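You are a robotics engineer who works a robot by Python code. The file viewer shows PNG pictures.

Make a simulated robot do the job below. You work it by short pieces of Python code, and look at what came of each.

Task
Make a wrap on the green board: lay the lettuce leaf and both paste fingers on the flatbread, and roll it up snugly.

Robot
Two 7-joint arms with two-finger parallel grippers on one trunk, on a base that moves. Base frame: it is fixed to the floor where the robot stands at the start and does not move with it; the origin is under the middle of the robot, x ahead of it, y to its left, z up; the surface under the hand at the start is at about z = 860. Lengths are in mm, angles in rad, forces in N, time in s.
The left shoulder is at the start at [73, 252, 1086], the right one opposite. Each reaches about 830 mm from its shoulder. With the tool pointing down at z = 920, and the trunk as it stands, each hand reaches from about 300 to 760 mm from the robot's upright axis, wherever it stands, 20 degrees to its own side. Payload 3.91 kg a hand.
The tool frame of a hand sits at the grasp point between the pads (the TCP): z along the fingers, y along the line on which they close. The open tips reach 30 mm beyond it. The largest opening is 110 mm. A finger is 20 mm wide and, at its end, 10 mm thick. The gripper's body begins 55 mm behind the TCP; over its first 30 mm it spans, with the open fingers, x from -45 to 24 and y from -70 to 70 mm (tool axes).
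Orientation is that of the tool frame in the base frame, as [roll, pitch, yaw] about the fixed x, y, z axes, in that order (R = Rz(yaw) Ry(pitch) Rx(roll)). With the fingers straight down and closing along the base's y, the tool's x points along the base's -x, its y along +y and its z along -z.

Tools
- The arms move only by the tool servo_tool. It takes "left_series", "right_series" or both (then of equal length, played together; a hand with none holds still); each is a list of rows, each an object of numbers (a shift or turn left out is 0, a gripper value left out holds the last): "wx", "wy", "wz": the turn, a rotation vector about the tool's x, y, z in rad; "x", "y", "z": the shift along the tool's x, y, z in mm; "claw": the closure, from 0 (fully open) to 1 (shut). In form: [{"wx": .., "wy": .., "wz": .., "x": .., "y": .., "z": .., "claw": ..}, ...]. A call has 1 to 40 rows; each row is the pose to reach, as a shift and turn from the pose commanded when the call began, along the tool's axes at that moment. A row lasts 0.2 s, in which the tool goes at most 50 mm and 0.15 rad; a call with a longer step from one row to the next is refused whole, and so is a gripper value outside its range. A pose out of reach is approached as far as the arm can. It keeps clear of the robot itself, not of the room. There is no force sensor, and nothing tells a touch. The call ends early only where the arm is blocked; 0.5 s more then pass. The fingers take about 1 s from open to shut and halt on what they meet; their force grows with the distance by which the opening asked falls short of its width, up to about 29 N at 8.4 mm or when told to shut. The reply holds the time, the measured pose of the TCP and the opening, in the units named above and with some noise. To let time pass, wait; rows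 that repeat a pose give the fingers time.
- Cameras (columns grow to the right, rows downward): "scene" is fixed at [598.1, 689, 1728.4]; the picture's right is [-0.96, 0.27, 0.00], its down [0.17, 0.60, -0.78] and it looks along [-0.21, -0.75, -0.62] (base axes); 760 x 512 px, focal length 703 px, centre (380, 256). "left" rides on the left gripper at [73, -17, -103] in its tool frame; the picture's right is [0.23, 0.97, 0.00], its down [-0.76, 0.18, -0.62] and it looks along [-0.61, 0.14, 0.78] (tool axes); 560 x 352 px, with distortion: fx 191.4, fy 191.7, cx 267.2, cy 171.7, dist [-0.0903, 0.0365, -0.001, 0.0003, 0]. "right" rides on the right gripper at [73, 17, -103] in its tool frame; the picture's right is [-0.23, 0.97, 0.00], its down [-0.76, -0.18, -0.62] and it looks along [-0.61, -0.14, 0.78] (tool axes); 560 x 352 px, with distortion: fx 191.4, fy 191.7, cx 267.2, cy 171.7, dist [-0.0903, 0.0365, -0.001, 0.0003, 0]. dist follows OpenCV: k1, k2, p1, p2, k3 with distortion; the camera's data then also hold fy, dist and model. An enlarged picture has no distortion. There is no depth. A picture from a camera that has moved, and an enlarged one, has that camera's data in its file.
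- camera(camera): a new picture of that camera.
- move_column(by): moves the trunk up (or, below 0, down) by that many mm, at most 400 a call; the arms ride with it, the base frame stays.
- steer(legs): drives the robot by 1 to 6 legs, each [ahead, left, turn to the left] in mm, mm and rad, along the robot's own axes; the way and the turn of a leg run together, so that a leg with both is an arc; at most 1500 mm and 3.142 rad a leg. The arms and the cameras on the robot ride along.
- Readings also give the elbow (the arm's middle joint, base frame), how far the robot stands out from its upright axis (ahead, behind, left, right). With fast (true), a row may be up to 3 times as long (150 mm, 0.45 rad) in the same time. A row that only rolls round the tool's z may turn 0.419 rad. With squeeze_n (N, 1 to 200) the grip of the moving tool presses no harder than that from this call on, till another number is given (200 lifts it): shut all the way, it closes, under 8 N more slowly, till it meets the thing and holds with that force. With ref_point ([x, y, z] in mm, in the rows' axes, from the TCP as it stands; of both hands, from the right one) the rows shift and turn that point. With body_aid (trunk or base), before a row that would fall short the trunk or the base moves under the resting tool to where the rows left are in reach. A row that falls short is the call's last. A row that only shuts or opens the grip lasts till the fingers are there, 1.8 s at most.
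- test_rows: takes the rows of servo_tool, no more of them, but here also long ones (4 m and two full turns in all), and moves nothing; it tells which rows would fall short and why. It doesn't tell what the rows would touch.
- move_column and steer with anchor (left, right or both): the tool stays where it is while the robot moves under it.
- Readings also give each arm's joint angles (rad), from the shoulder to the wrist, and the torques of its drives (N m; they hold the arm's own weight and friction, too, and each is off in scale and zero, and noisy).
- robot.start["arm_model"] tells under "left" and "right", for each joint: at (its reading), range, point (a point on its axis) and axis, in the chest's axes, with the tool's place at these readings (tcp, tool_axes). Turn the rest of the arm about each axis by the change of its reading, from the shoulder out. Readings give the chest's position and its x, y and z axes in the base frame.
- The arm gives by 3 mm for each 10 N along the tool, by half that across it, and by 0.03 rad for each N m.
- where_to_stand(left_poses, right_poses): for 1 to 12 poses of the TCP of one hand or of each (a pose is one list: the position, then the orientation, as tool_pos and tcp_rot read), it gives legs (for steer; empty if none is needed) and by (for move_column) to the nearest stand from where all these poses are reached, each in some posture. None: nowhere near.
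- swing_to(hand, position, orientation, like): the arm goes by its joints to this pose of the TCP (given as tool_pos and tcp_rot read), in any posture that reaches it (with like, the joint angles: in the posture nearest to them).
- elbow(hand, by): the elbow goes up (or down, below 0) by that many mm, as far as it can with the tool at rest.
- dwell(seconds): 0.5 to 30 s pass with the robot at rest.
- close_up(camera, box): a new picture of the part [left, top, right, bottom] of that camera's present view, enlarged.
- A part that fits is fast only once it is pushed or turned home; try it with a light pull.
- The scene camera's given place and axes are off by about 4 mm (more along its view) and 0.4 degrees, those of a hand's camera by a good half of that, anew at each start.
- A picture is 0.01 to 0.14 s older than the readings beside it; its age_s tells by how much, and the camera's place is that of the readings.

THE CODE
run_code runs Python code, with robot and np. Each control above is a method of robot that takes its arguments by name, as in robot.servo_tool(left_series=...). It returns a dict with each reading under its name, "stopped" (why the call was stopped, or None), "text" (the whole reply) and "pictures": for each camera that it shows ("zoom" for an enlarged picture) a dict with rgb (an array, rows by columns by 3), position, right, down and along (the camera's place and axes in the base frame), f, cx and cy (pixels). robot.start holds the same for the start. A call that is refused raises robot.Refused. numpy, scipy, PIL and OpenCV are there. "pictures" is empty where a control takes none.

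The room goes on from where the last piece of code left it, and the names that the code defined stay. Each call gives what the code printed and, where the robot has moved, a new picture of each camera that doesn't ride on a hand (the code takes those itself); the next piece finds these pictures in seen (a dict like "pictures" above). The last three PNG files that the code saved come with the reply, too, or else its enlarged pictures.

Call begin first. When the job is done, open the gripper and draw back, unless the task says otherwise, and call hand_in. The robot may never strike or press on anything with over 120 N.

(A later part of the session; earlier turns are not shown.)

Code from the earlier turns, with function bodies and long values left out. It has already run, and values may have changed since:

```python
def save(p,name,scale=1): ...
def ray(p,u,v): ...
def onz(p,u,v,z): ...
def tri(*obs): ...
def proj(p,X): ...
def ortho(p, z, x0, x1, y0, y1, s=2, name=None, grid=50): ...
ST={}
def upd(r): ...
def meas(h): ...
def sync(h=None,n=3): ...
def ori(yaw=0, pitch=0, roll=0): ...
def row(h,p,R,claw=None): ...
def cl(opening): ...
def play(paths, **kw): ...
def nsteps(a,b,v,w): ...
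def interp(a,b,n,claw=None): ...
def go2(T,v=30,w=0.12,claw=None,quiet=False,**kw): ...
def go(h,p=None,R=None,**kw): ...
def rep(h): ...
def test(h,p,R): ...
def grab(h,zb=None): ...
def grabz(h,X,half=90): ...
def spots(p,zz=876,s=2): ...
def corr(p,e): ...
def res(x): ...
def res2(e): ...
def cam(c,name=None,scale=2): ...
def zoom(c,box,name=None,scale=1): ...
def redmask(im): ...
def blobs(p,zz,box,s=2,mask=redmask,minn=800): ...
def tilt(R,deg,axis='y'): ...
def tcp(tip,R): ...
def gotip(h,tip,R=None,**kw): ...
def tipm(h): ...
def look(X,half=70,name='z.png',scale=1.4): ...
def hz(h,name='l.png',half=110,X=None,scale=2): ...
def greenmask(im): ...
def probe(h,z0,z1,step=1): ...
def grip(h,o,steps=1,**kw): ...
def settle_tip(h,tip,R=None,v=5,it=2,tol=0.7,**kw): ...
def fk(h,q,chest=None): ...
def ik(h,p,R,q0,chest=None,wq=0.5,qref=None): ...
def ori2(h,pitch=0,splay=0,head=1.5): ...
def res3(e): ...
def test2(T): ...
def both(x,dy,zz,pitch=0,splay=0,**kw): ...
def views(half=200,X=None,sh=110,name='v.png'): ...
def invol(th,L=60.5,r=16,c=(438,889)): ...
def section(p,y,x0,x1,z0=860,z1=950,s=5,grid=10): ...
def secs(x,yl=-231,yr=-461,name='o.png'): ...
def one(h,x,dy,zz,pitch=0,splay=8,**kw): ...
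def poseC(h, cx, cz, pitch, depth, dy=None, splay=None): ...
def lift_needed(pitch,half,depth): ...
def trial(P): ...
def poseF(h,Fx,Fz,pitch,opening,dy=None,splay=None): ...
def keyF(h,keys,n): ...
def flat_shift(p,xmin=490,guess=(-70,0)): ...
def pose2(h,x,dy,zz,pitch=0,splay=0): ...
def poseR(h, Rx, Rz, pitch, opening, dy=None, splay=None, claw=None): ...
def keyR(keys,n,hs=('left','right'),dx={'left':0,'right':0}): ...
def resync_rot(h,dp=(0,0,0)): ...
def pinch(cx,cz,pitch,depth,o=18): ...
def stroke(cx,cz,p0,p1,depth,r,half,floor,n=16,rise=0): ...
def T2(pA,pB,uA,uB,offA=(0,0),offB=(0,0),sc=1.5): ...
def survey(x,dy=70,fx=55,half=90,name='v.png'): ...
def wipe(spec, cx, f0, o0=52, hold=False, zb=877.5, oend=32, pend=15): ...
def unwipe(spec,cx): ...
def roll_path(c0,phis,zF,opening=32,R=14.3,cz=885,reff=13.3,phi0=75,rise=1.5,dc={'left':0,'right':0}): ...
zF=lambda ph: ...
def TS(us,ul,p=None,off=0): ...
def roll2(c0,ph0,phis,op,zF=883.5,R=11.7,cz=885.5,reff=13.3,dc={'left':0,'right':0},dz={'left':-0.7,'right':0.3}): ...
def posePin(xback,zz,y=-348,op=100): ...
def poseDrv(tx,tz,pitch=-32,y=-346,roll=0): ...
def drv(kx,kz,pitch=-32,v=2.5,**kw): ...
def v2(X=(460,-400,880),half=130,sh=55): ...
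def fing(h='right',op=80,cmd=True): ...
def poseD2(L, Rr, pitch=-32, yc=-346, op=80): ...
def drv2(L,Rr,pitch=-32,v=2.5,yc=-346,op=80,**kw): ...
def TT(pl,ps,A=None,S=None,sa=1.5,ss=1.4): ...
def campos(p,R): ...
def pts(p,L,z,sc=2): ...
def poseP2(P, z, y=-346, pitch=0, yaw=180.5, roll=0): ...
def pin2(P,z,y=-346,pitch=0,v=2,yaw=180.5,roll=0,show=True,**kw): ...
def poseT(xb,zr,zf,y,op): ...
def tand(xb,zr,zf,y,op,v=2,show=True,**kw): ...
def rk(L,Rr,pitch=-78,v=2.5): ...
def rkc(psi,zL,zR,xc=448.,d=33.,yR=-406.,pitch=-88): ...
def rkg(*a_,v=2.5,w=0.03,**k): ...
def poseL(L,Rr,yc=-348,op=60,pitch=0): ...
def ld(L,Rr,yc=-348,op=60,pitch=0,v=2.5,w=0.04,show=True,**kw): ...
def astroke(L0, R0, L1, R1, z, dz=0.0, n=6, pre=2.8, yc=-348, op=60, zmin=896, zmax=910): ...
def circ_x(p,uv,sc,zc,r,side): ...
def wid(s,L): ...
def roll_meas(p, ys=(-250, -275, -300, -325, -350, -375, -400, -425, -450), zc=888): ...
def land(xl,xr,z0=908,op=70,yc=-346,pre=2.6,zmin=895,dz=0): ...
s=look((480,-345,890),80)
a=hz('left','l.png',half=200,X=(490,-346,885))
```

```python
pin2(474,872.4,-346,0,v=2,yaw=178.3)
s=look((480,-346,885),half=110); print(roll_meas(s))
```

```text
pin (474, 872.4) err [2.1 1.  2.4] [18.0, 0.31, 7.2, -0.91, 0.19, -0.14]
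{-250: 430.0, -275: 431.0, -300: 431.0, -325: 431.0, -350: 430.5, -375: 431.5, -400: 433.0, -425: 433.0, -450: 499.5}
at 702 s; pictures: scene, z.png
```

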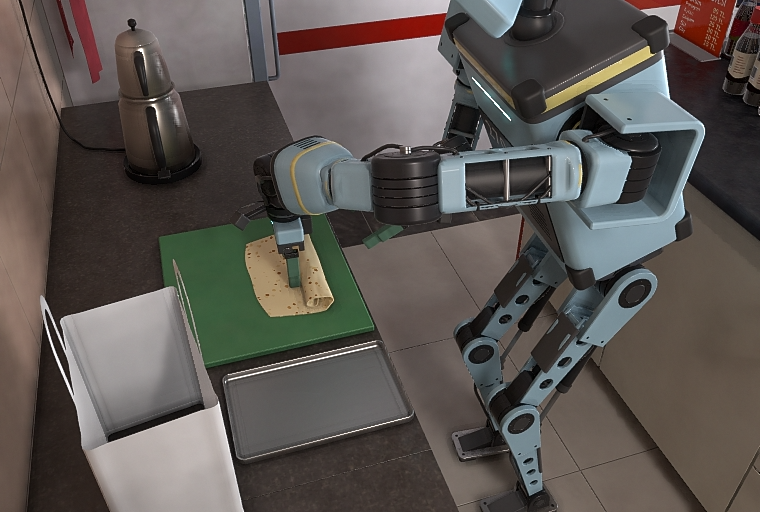

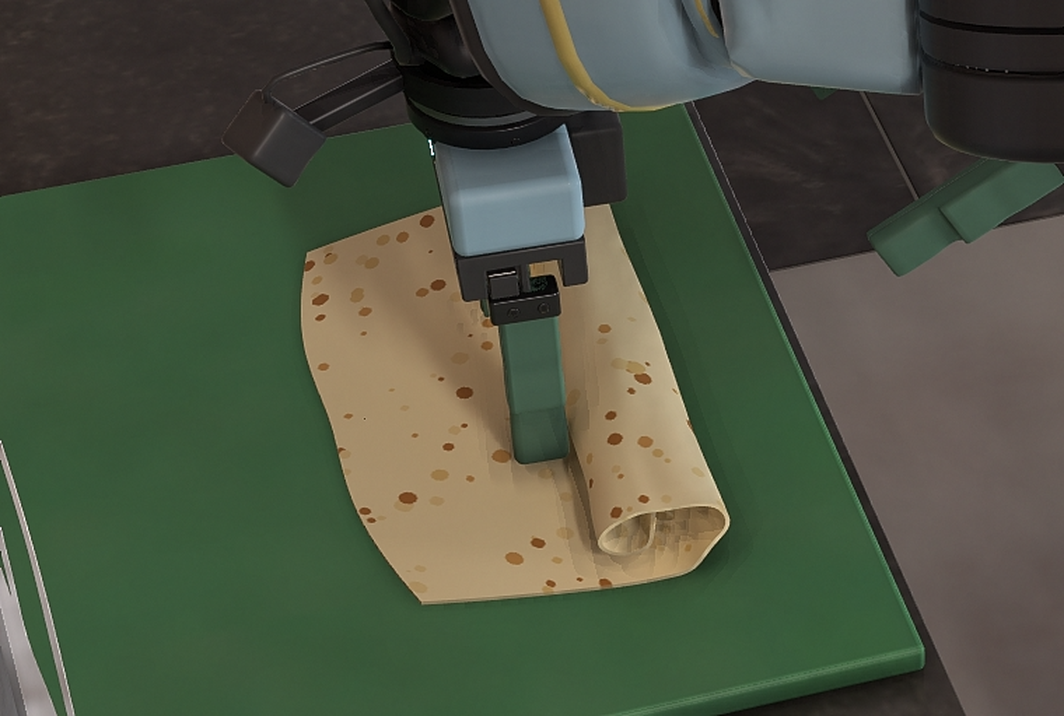

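```python
pin2(454,872.4,-346,0,v=2,yaw=178.3)
s=look((460,-346,885),half=110,name='z0.png'); print(roll_meas(s))
pin2(455,880,-346,0,v=2,yaw=178.3)
pin2(462,915,-346,0,v=4,yaw=178.3)
s=look((460,-346,885),half=110); print(roll_meas(s))
a=hz('left','l.png',half=130,X=(440,-346,885))
```

```text
pin (454, 872.4) err [1.3 0.1 1.3] [17.2, -0.04, 6.85, -0.41, 0.21, -0.08]
{-250: 409.0, -275: 410.0, -300: 410.0, -325: 410.5, -350: 410.0, -375: 411.5, -400: 412.0, -425: 412.5, -450: 476.5}
pin (455, 880) err [ 0.9 -0.6  0. ] [19.79, -0.89, 8.25, -2.21, -0.05, -0.22]
pin (462, 915) err [ 2.1  0.5 -0.7] [19.3, 0.19, 8.46, -2.35, -0.01, -0.09]
{-250: 409.5, -275: 411.0, -300: 411.0, -325: 411.0, -350: 410.5, -375: 411.5, -400: 412.5, -425: 413.0, -450: 413.0}
at 708 s; pictures: scene, z0.png, z.png, l.png
```

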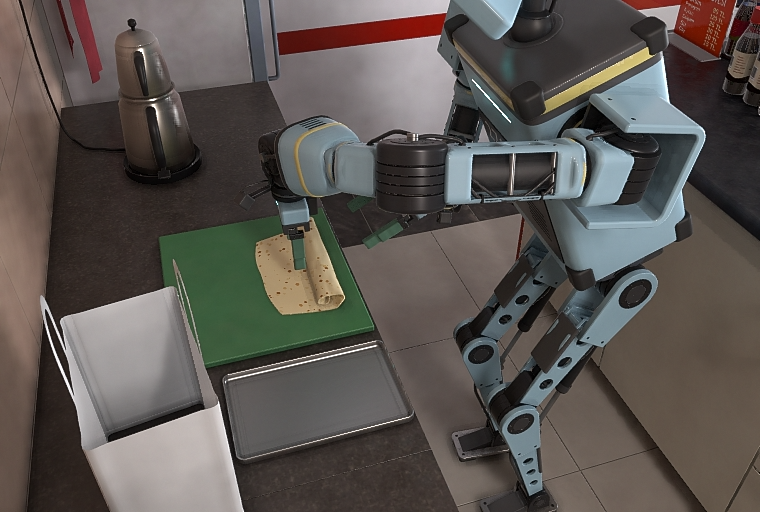

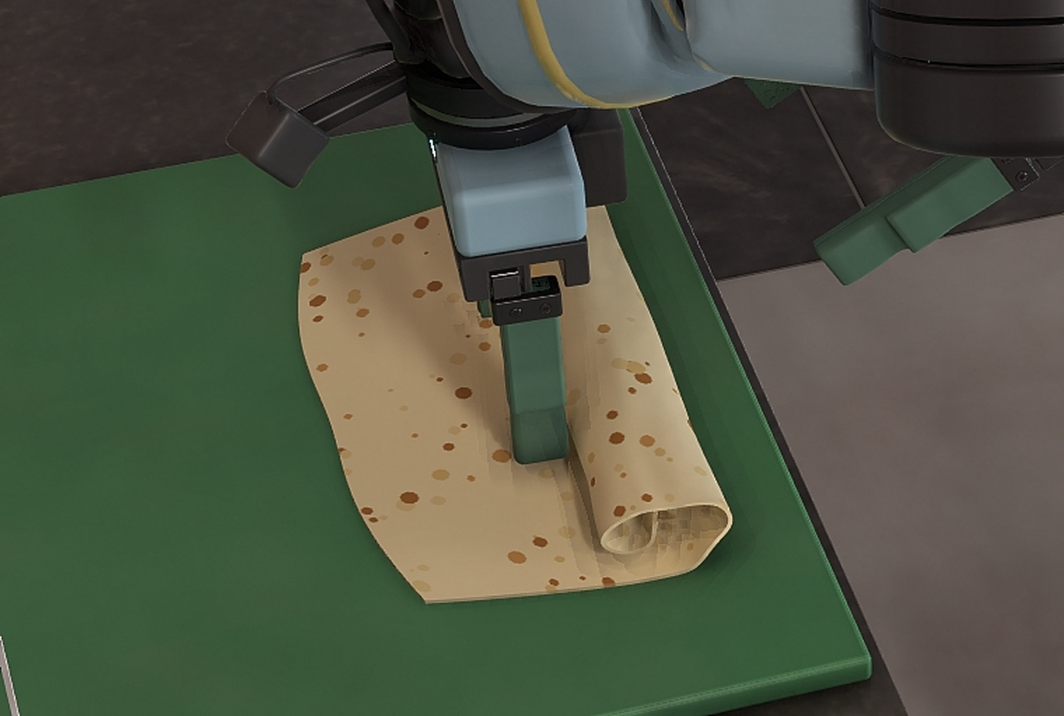

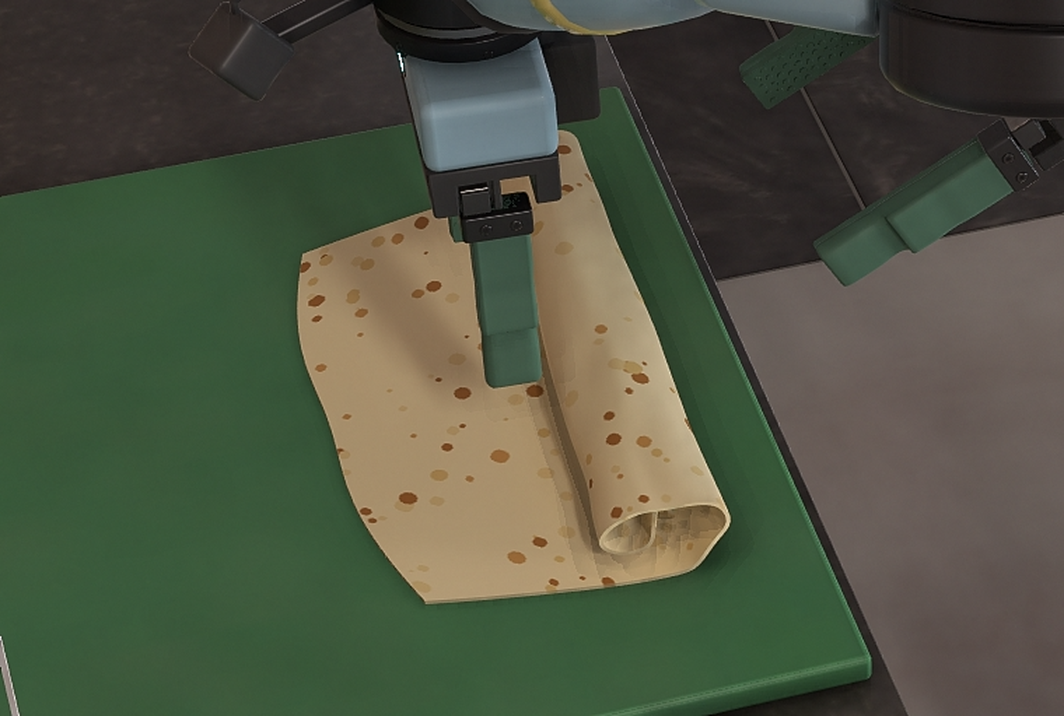

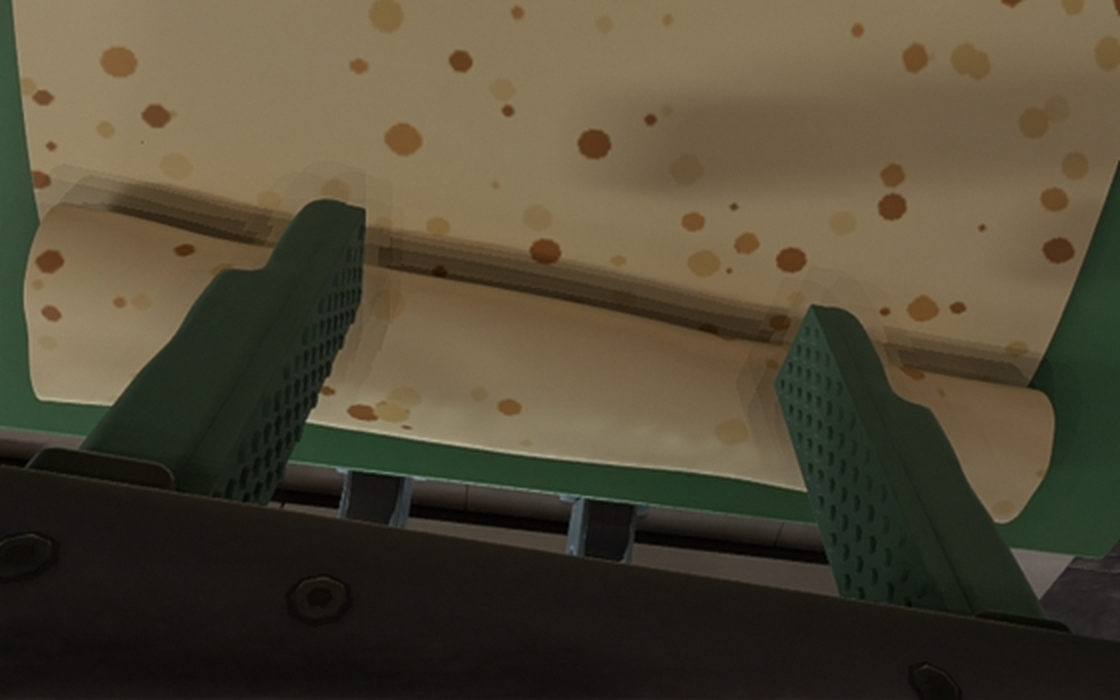

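```python
print('front',pts(a,[(80,205),(180,228),(250,245),(450,275),(600,303),(700,325),(900,368),(1030,388)],886))
print('far',[onz(s,u/1.4,v/1.4,874).round(0).tolist()[:2] for u,v in [(302,255),(297,320),(320,395),(343,480),(380,545),(425,603)]])
pin2(470,945,-346,0,v=8,yaw=180.5,show=False)
print(test2({'left':poseT(460,945,938,-300,40)}))
```

```text
front [[460.0, -237.0], [458.0, -257.0], [457.0, -272.0], [458.0, -316.0], [457.0, -351.0], [455.0, -376.0], [452.0, -429.0], [453.0, -465.0]]
far [[536.0, -454.0], [544.0, -412.0], [543.0, -362.0], [542.0, -309.0], [534.0, -269.0], [524.0, -233.0]]
every row is in reach
at 709 s; pictures: scene
```

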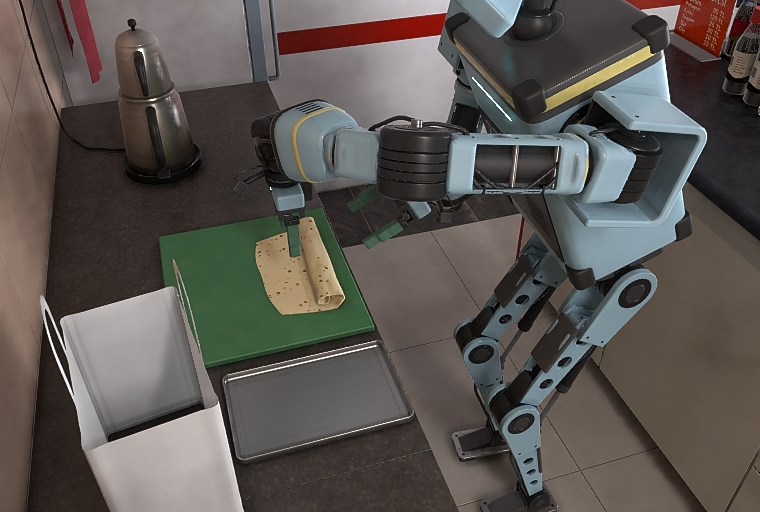

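```python
tand(464,945,938,-300,40,v=10)
tand(463,895,888,-300,40,v=6)
tand(461,882,875,-300,40,v=3)
tand(461,878.5,871.7,-300,40,v=2)
s=look((450,-330,885),half=90); print(roll_meas(s))
a=hz('left','l.png',half=130,X=(450,-310,885))
```

```text
tand (464, 945, 938, 40) err [2.7 2.  0.3] [20.03, -0.49, 7.29, -2.75, 0.08, -0.38]
tand (463, 895, 888, 40) err [0.2 1.  0.3] [20.76, 0.7, 7.56, -2.26, -0.03, -0.11]
tand (461, 882, 875, 40) err [1.4 1.1 0.8] [20.72, -0.39, 7.45, -3.11, -0.01, -0.2]
tand (461, 878.5, 871.7, 40) err [0.3 0.7 2.1] [17.59, -0.5, 5.42, -1.47, 0.15, -0.21]
{-250: 409.5, -275: 411.0, -300: 411.0, -325: 411.0, -350: 411.0, -375: 412.0, -400: 413.0, -425: 413.0, -450: 413.0}
at 718 s; pictures: scene, z.png, l.png
```

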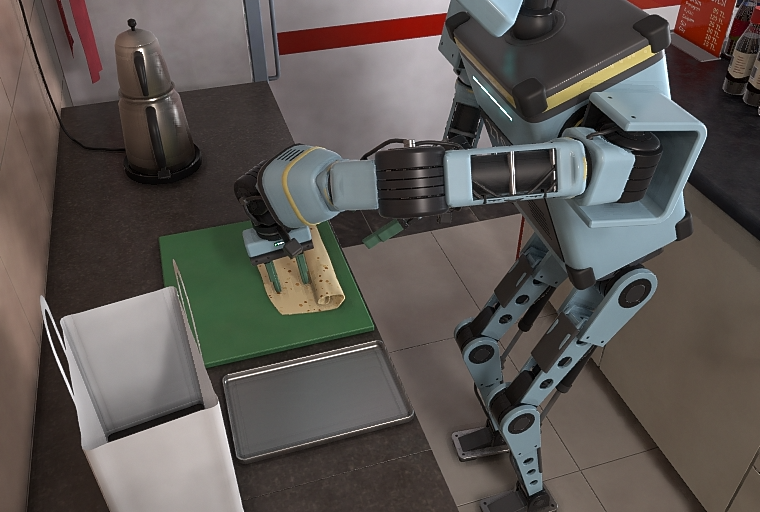

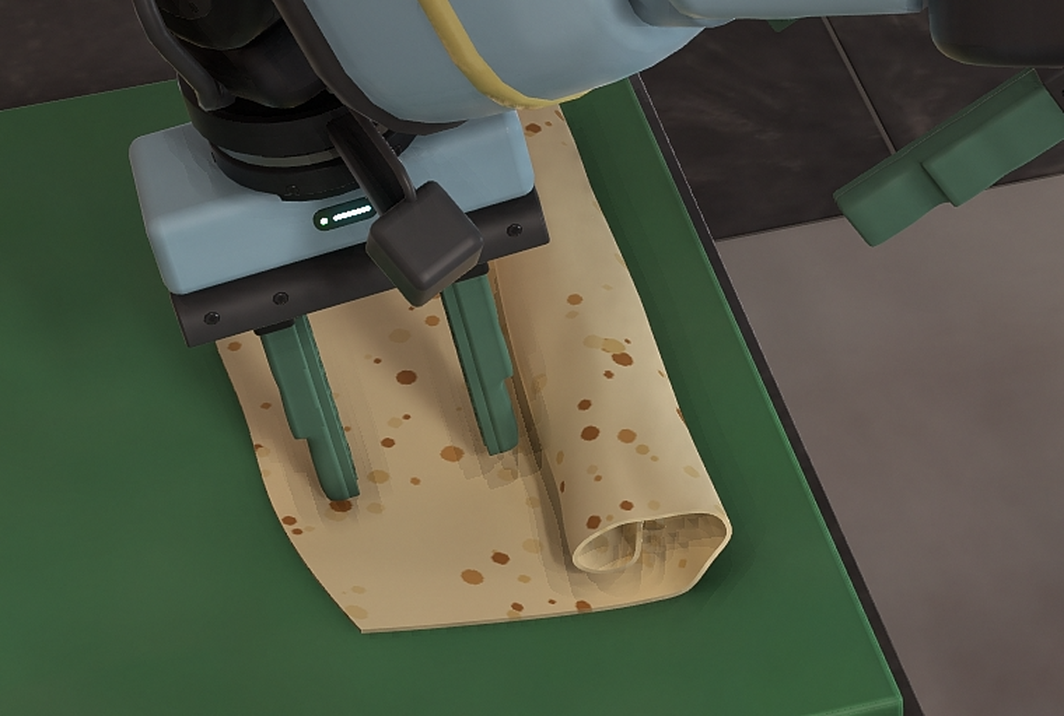

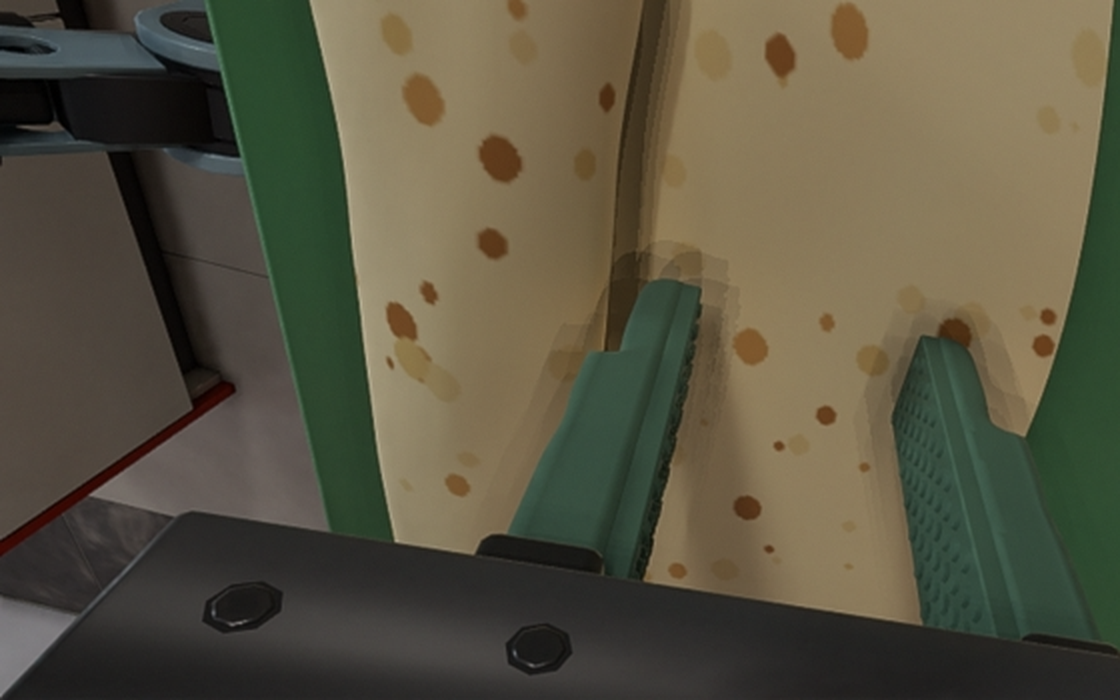

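```python
for k in range(1,6):
    tand(461-4*k,878.5,871.7,-300,40+4*k,v=2)
s=look((450,-330,885),half=90); print(roll_meas(s))
a=hz('left','l.png',half=130,X=(440,-310,885))
```

```text
tand (457, 878.5, 871.7, 44) err [2.1 0.2 2.2] [17.43, -0.21, 5.33, -1.72, 0.12, -0.14]
tand (453, 878.5, 871.7, 48) err [1.9 0.5 2. ] [17.89, 0.36, 5.6, -1.46, 0.08, -0.12]
tand (449, 878.5, 871.7, 52) err [3.3 0.3 2.9] [16.99, -0.44, 5.16, -0.39, 0.45, -0.36]
tand (445, 878.5, 871.7, 56) err [ 1.4 -0.6  1.5] [17.55, -0.16, 6.58, -1.33, 0.37, -0.5]
tand (441, 878.5, 871.7, 60) err [2.3 1.6 2.4] [18.33, -0.25, 6.39, -1.29, 0.18, -0.24]
{-250: 404.5, -275: 406.0, -300: 405.5, -325: 406.0, -350: 406.5, -375: 408.5, -400: 409.5, -425: 409.5, -450: 409.0}
at 722 s; pictures: scene, z.png, l.png
```

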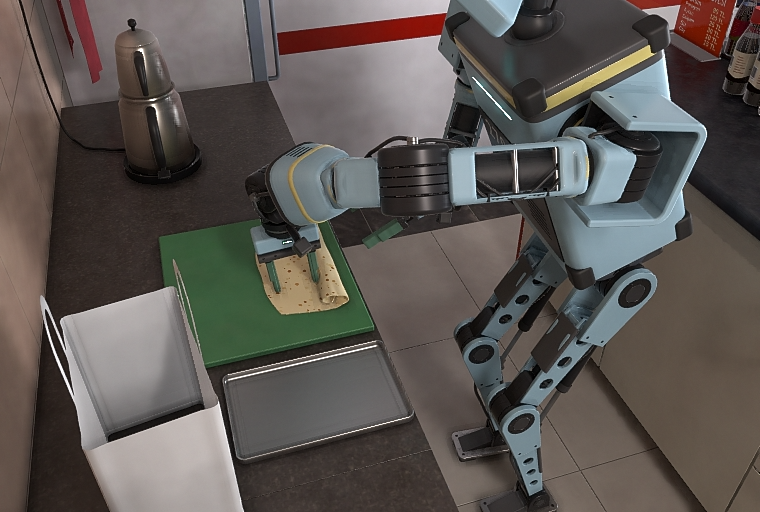

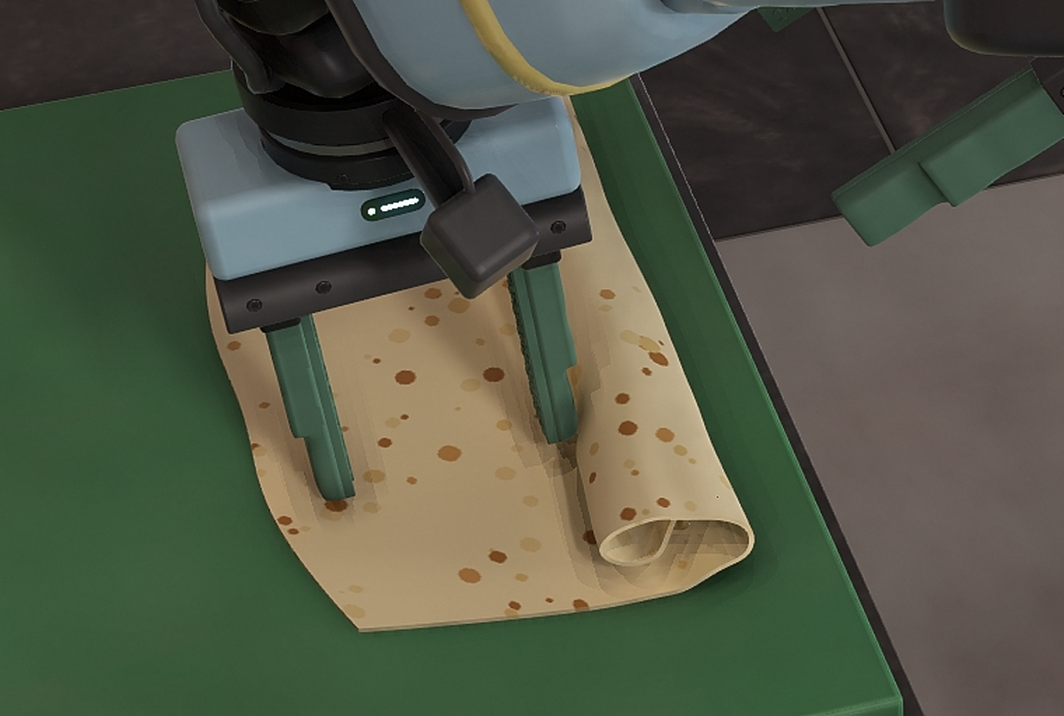

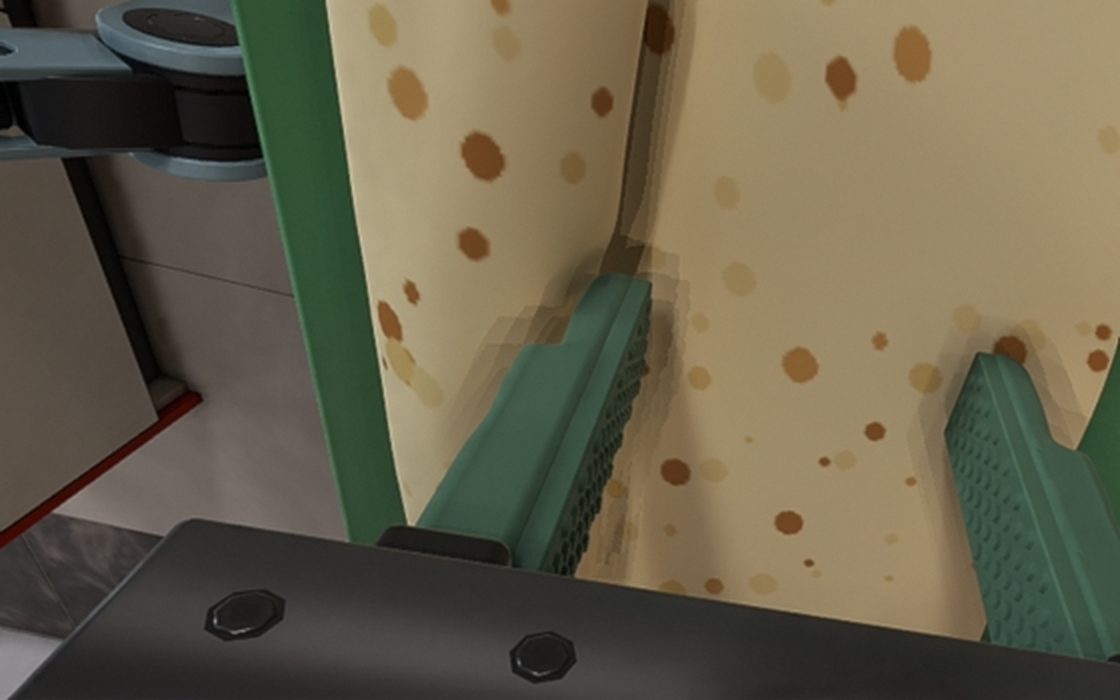

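```python
for k in range(6,8):
    tand(461-4*k,878.5,871.7,-300,40+4*k,v=2)
s=look((450,-330,885),half=90); print(roll_meas(s))
a=hz('left','l.png',half=130,X=(440,-310,885))
```

```text
tand (437, 878.5, 871.7, 64) err [ 3.  -0.3  2.7] [16.99, -0.63, 5.6, -1.13, 0.41, -0.34]
tand (433, 878.5, 871.7, 68) err [2.7 1.6 2.1] [17.49, 0.18, 6.25, -0.77, 0.19, -0.44]
{-250: 400.0, -275: 400.0, -300: 400.0, -325: 400.5, -350: 402.5, -375: 405.0, -400: 406.5, -425: 536.5, -450: None}
at 723 s; pictures: scene, z.png, l.png
```

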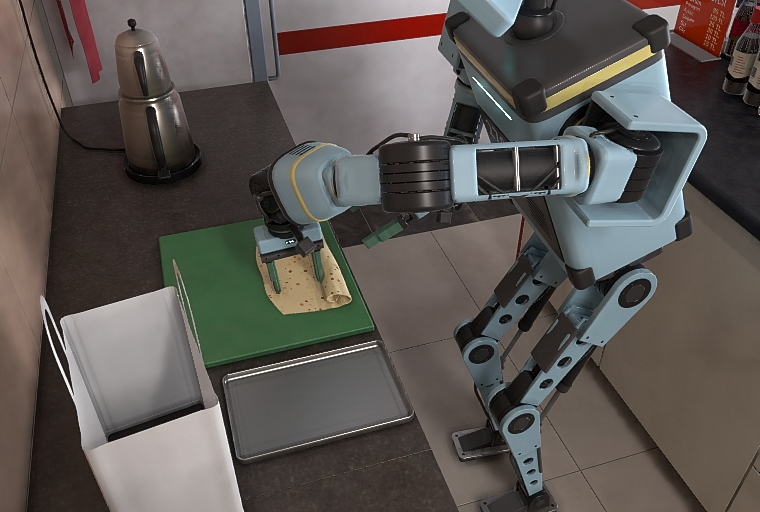

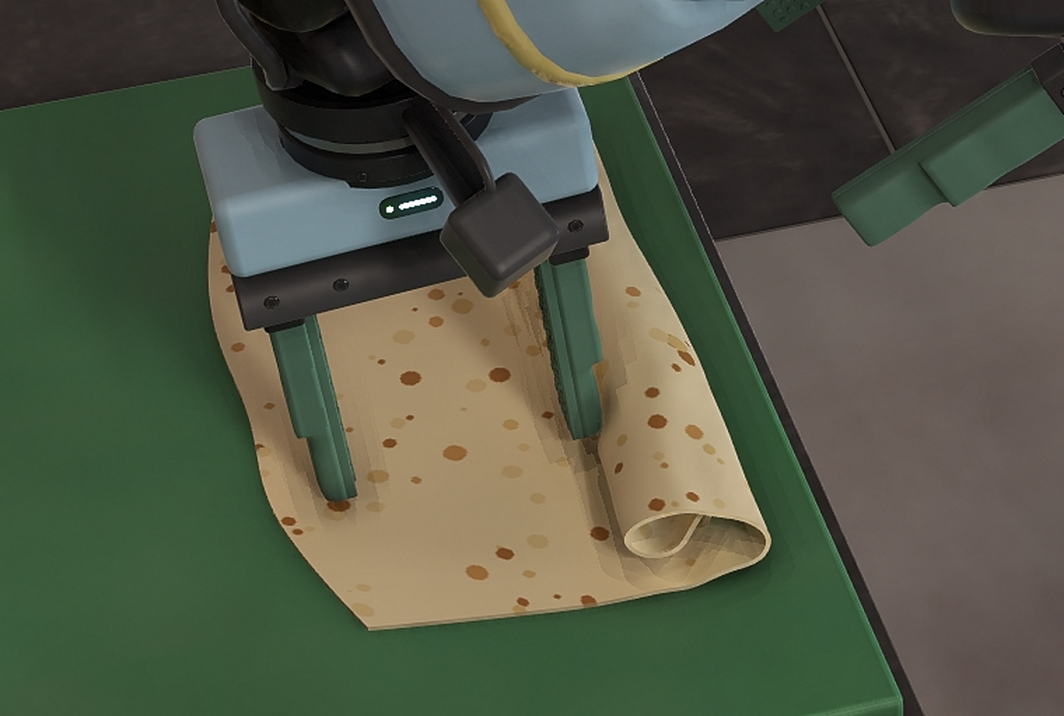

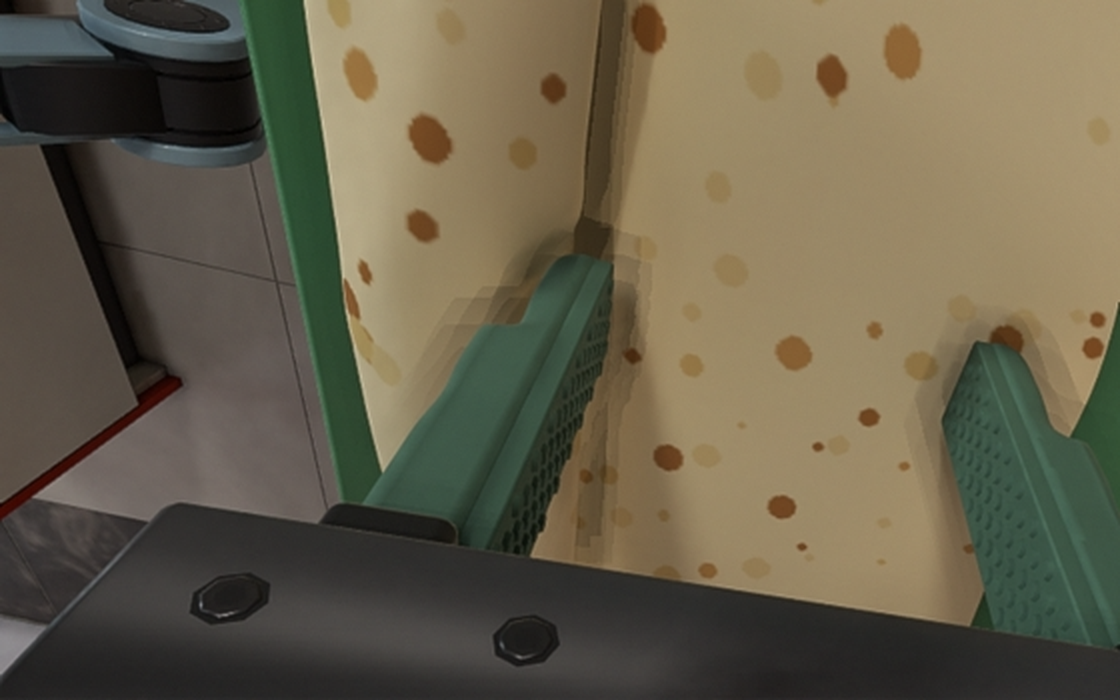

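```python
tand(441,878.5,871.7,-300,60,v=2)
tand(447,884,877,-300,54,v=2)
tand(456,900,893,-300,44,v=4)
s=look((450,-346,885),half=100,name='z0.png'); print(roll_meas(s))
tand(458,900,893,-388,40,v=8)
s=look((450,-346,885),half=100); print(roll_meas(s))
a=hz('left','l.png',half=150,X=(440,-370,885))
```

```text
tand (441, 878.5, 871.7, 60) err [0.3 0.4 0.7] [17.65, 0.78, 5.56, -2.02, -0.22, 0.15]
tand (447, 884, 877, 54) err [-0.3  0.3 -0. ] [20.35, 0.72, 7.53, -3.09, 0.03, -0.29]
tand (456, 900, 893, 44) err [1.3 0.7 1.9] [20.05, 0.52, 7.42, -2.41, 0.0, -0.27]
{-250: 400.0, -275: 400.0, -300: 401.5, -325: 402.5, -350: 404.0, -375: 406.5, -400: 407.5, -425: 407.5, -450: 408.0}
tand (458, 900, 893, 40) err [ 0.4  0.8 -0.6] [19.95, 0.19, 6.49, -2.28, -0.01, -0.1]
{-250: 400.0, -275: 400.5, -300: 401.5, -325: 402.5, -350: 404.0, -375: 406.5, -400: 407.5, -425: 407.5, -450: 408.0}
at 729 s; pictures: scene, z0.png, z.png, l.png
```

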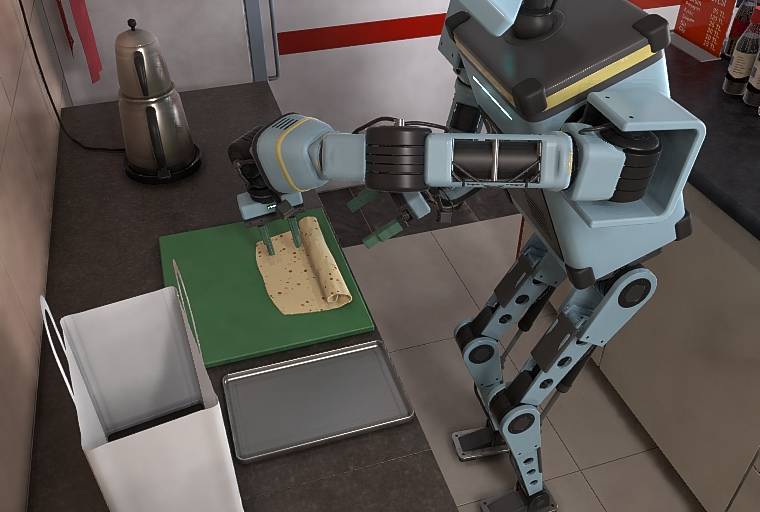

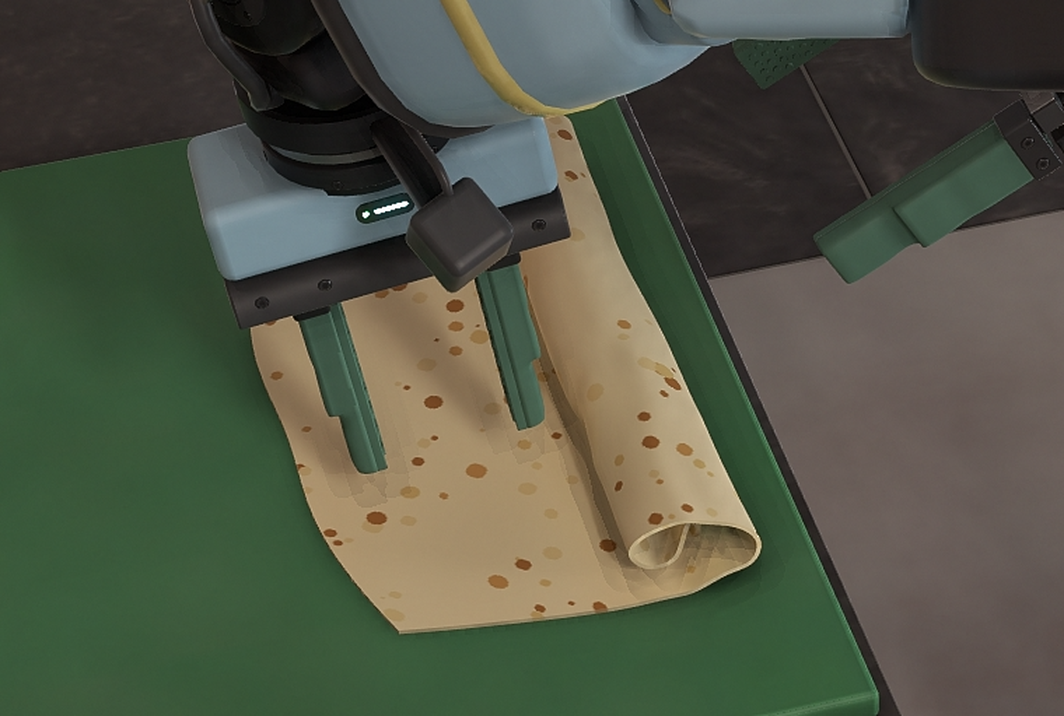

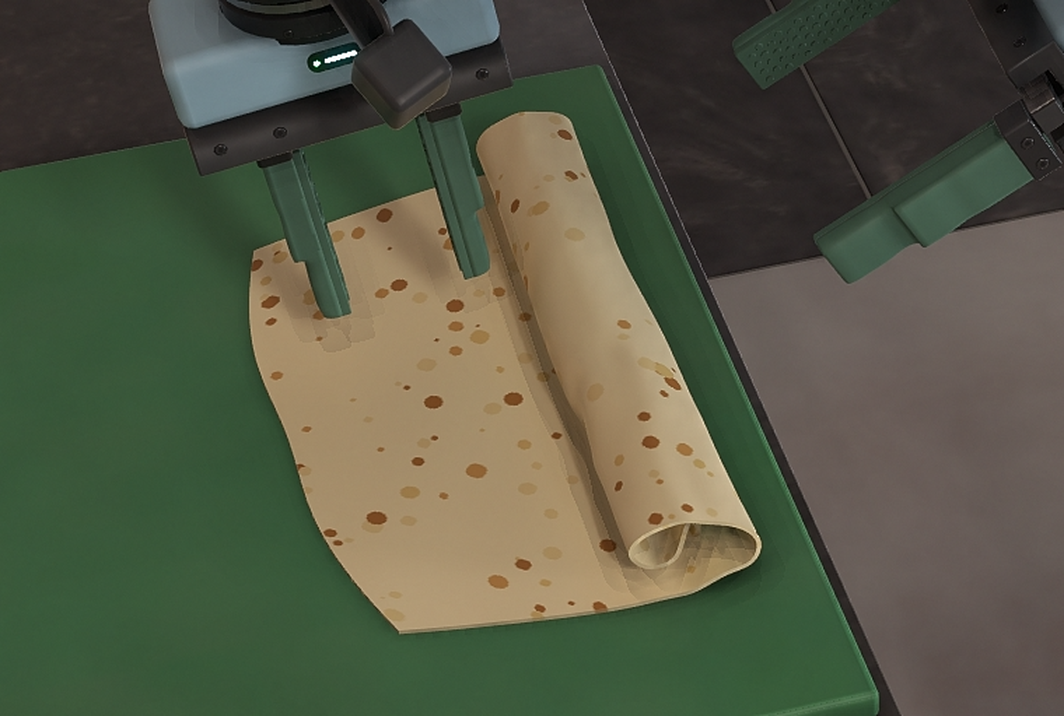

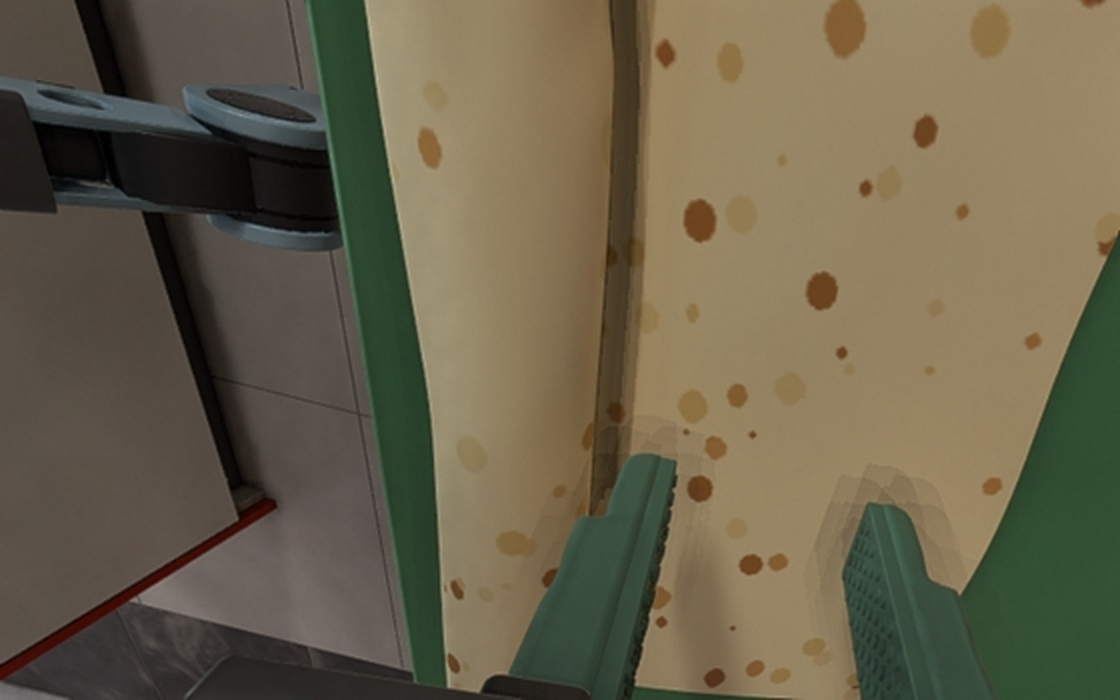

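```python
print('front',pts(a,[(610,60),(605,250),(597,380),(590,500)],886))
tand(452,884,877,-388,40,v=3)
tand(452,878.5,871.7,-388,40,v=2)
for k in range(1,5):
    tand(452-4*k,878.5,871.7,-388,40+4*k,v=2)
s=look((450,-346,885),half=100); print(roll_meas(s))
a=hz('left','l.png',half=150,X=(440,-370,885))
```

```text
front [[445.0, -317.0], [446.0, -346.0], [447.0, -372.0], [447.0, -403.0]]
tand (452, 884, 877, 40) err [ 0.3  2.4 -0.7] [20.16, 0.46, 6.24, -2.83, 0.06, -0.21]
tand (452, 878.5, 871.7, 40) err [0.9 1.3 2.5] [17.85, 1.34, 3.96, -2.26, -0.42, -0.19]
tand (448, 878.5, 871.7, 44) err [1.3 1.8 3.2] [18.15, 0.2, 4.9, -1.98, 0.22, -0.45]
tand (444, 878.5, 871.7, 48) err [1.1 1.1 1.8] [16.7, 0.79, 4.64, -1.36, 0.2, -0.61]
tand (440, 878.5, 871.7, 52) err [1.  1.8 1.7] [17.51, -0.17, 5.78, -1.64, 0.29, -0.34]
tand (436, 878.5, 871.7, 56) err [1.6 1.8 1.9] [17.71, -0.05, 5.45, -1.44, 0.22, -0.25]
{-250: 400.0, -275: 400.0, -300: 400.0, -325: 400.5, -350: 401.5, -375: 402.5, -400: 403.0, -425: 403.0, -450: 403.5}
at 735 s; pictures: scene, z.png, l.png
```

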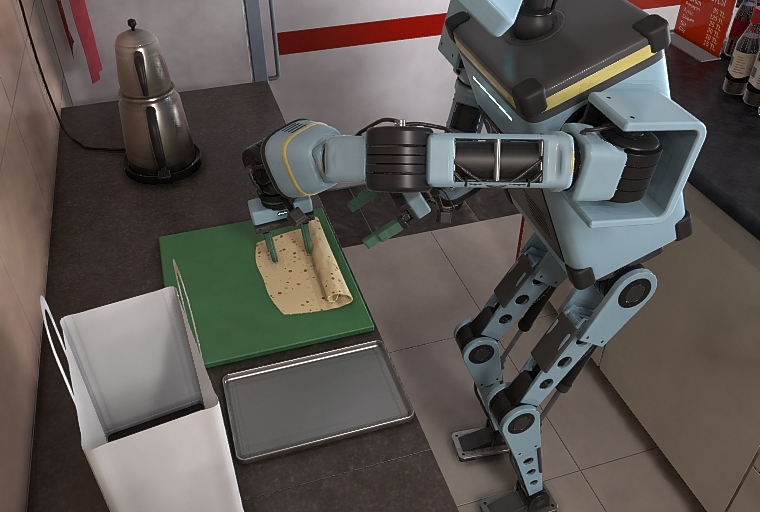

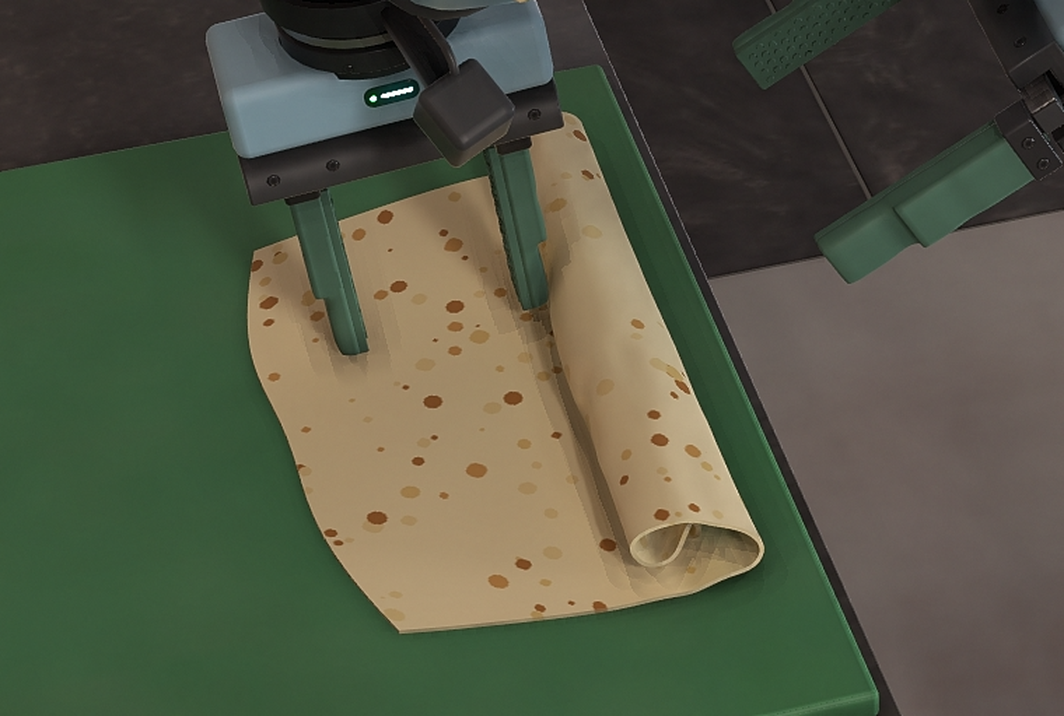

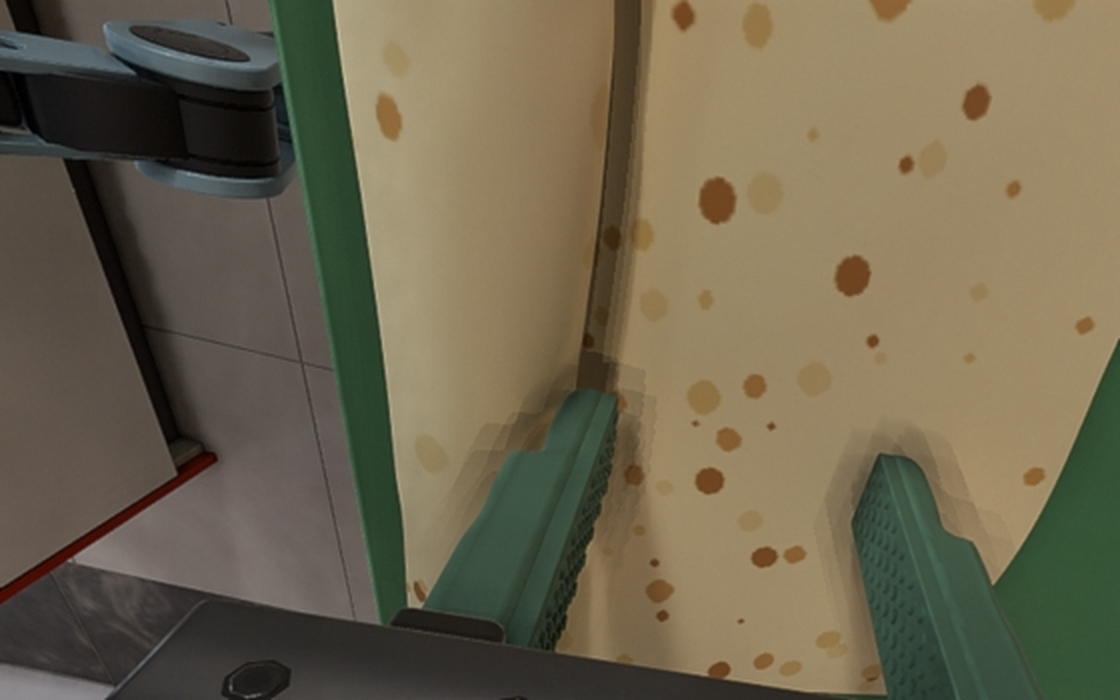

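```python
def roll_meas(p,ys=(-250,-275,-300,-325,-350,-375,-400,-425,-450),zc=888):
    out=[]
    for y in ys:
        xs=np.arange(385,640,0.5); uv=proj(p,np.stack([xs,np.full_like(xs,y),np.full_like(xs,zc)],1))
        ok=(uv[:,0]>1)&(uv[:,0]<p['rgb'].shape[1]-2)&(uv[:,1]>1)&(uv[:,1]<p['rgb'].shape[0]-2)
        c=p['rgb'][uv[ok,1].astype(int),uv[ok,0].astype(int)].astype(float)
        br=(c[:,0]>c[:,1]*0.98)&(c[:,0]>90)&(c[:,0]>c[:,2]*1.25)
        k=np.argmax(np.convolve(br,np.ones(6),'valid')==6) if br.any() else None
        out.append(None if k is None else float(xs[ok][k]))
    return dict(zip(ys,out))
print(roll_meas(s))
tand(442,878.5,871.7,-388,50,v=2)
tand(447,884,877,-388,45,v=2)
tand(452,905,898,-388,40,v=4)
tand(452,935,928,-370,40,v=8)
s=look((450,-346,885),half=100,name='z0.png'); print(roll_meas(s))
print(test2({'left':poseL((440,930),(440,930),-346,70,0)}))
go('left',*poseL((440,930),(440,930),-346,70,0),v=10,w=0.1,claw=cl(70))
s=look((450,-346,885),half=100); print(roll_meas(s))
a=hz('left','l.png',half=130,X=(430,-346,885))
print(poseL((440,930),(440,930),-346,70,12))
```

```text
{-250: 398.5, -275: 400.0, -300: 401.0, -325: 401.0, -350: 402.5, -375: 403.0, -400: 403.5, -425: 403.0, -450: 404.0}
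tand (442, 878.5, 871.7, 50) err [0.6 1.7 2.6] [17.89, -0.05, 5.53, -2.64, -0.18, 0.04]
tand (447, 884, 877, 45) err [0.6 0.3 0.5] [20.31, 0.91, 7.38, -2.42, -0.02, -0.22]
tand (452, 905, 898, 40) err [1.  1.4 0.2] [20.19, -0.01, 7.24, -3.06, 0.09, -0.2]
tand (452, 935, 928, 40) err [0.6 1.1 0.7] [19.23, 0.54, 7.15, -3.21, 0.17, -0.27]
{-250: 398.5, -275: 399.5, -300: 401.5, -325: 402.0, -350: 402.5, -375: 403.5, -400: 404.0, -425: 403.5, -450: 403.5}
every row is in reach
left pos [ 440.8 -345.8  960.3] err [0.8 0.2 0.3] rot err [-0.03  0.06 -0.23] open 70.2
{-250: 398.5, -275: 399.5, -300: 401.5, -325: 402.0, -350: 403.0, -375: 403.5, -400: 404.0, -425: 403.5, -450: 442.0}
(array([ 446.24, -346.  ,  959.34]), array([[ 0.98, -0.  , -0.21],
       [-0.  , -1.  ,  0.  ],
       [-0.21,  0.  , -0.98]]))
at 743 s; pictures: scene, z0.png, z.png, l.png
```

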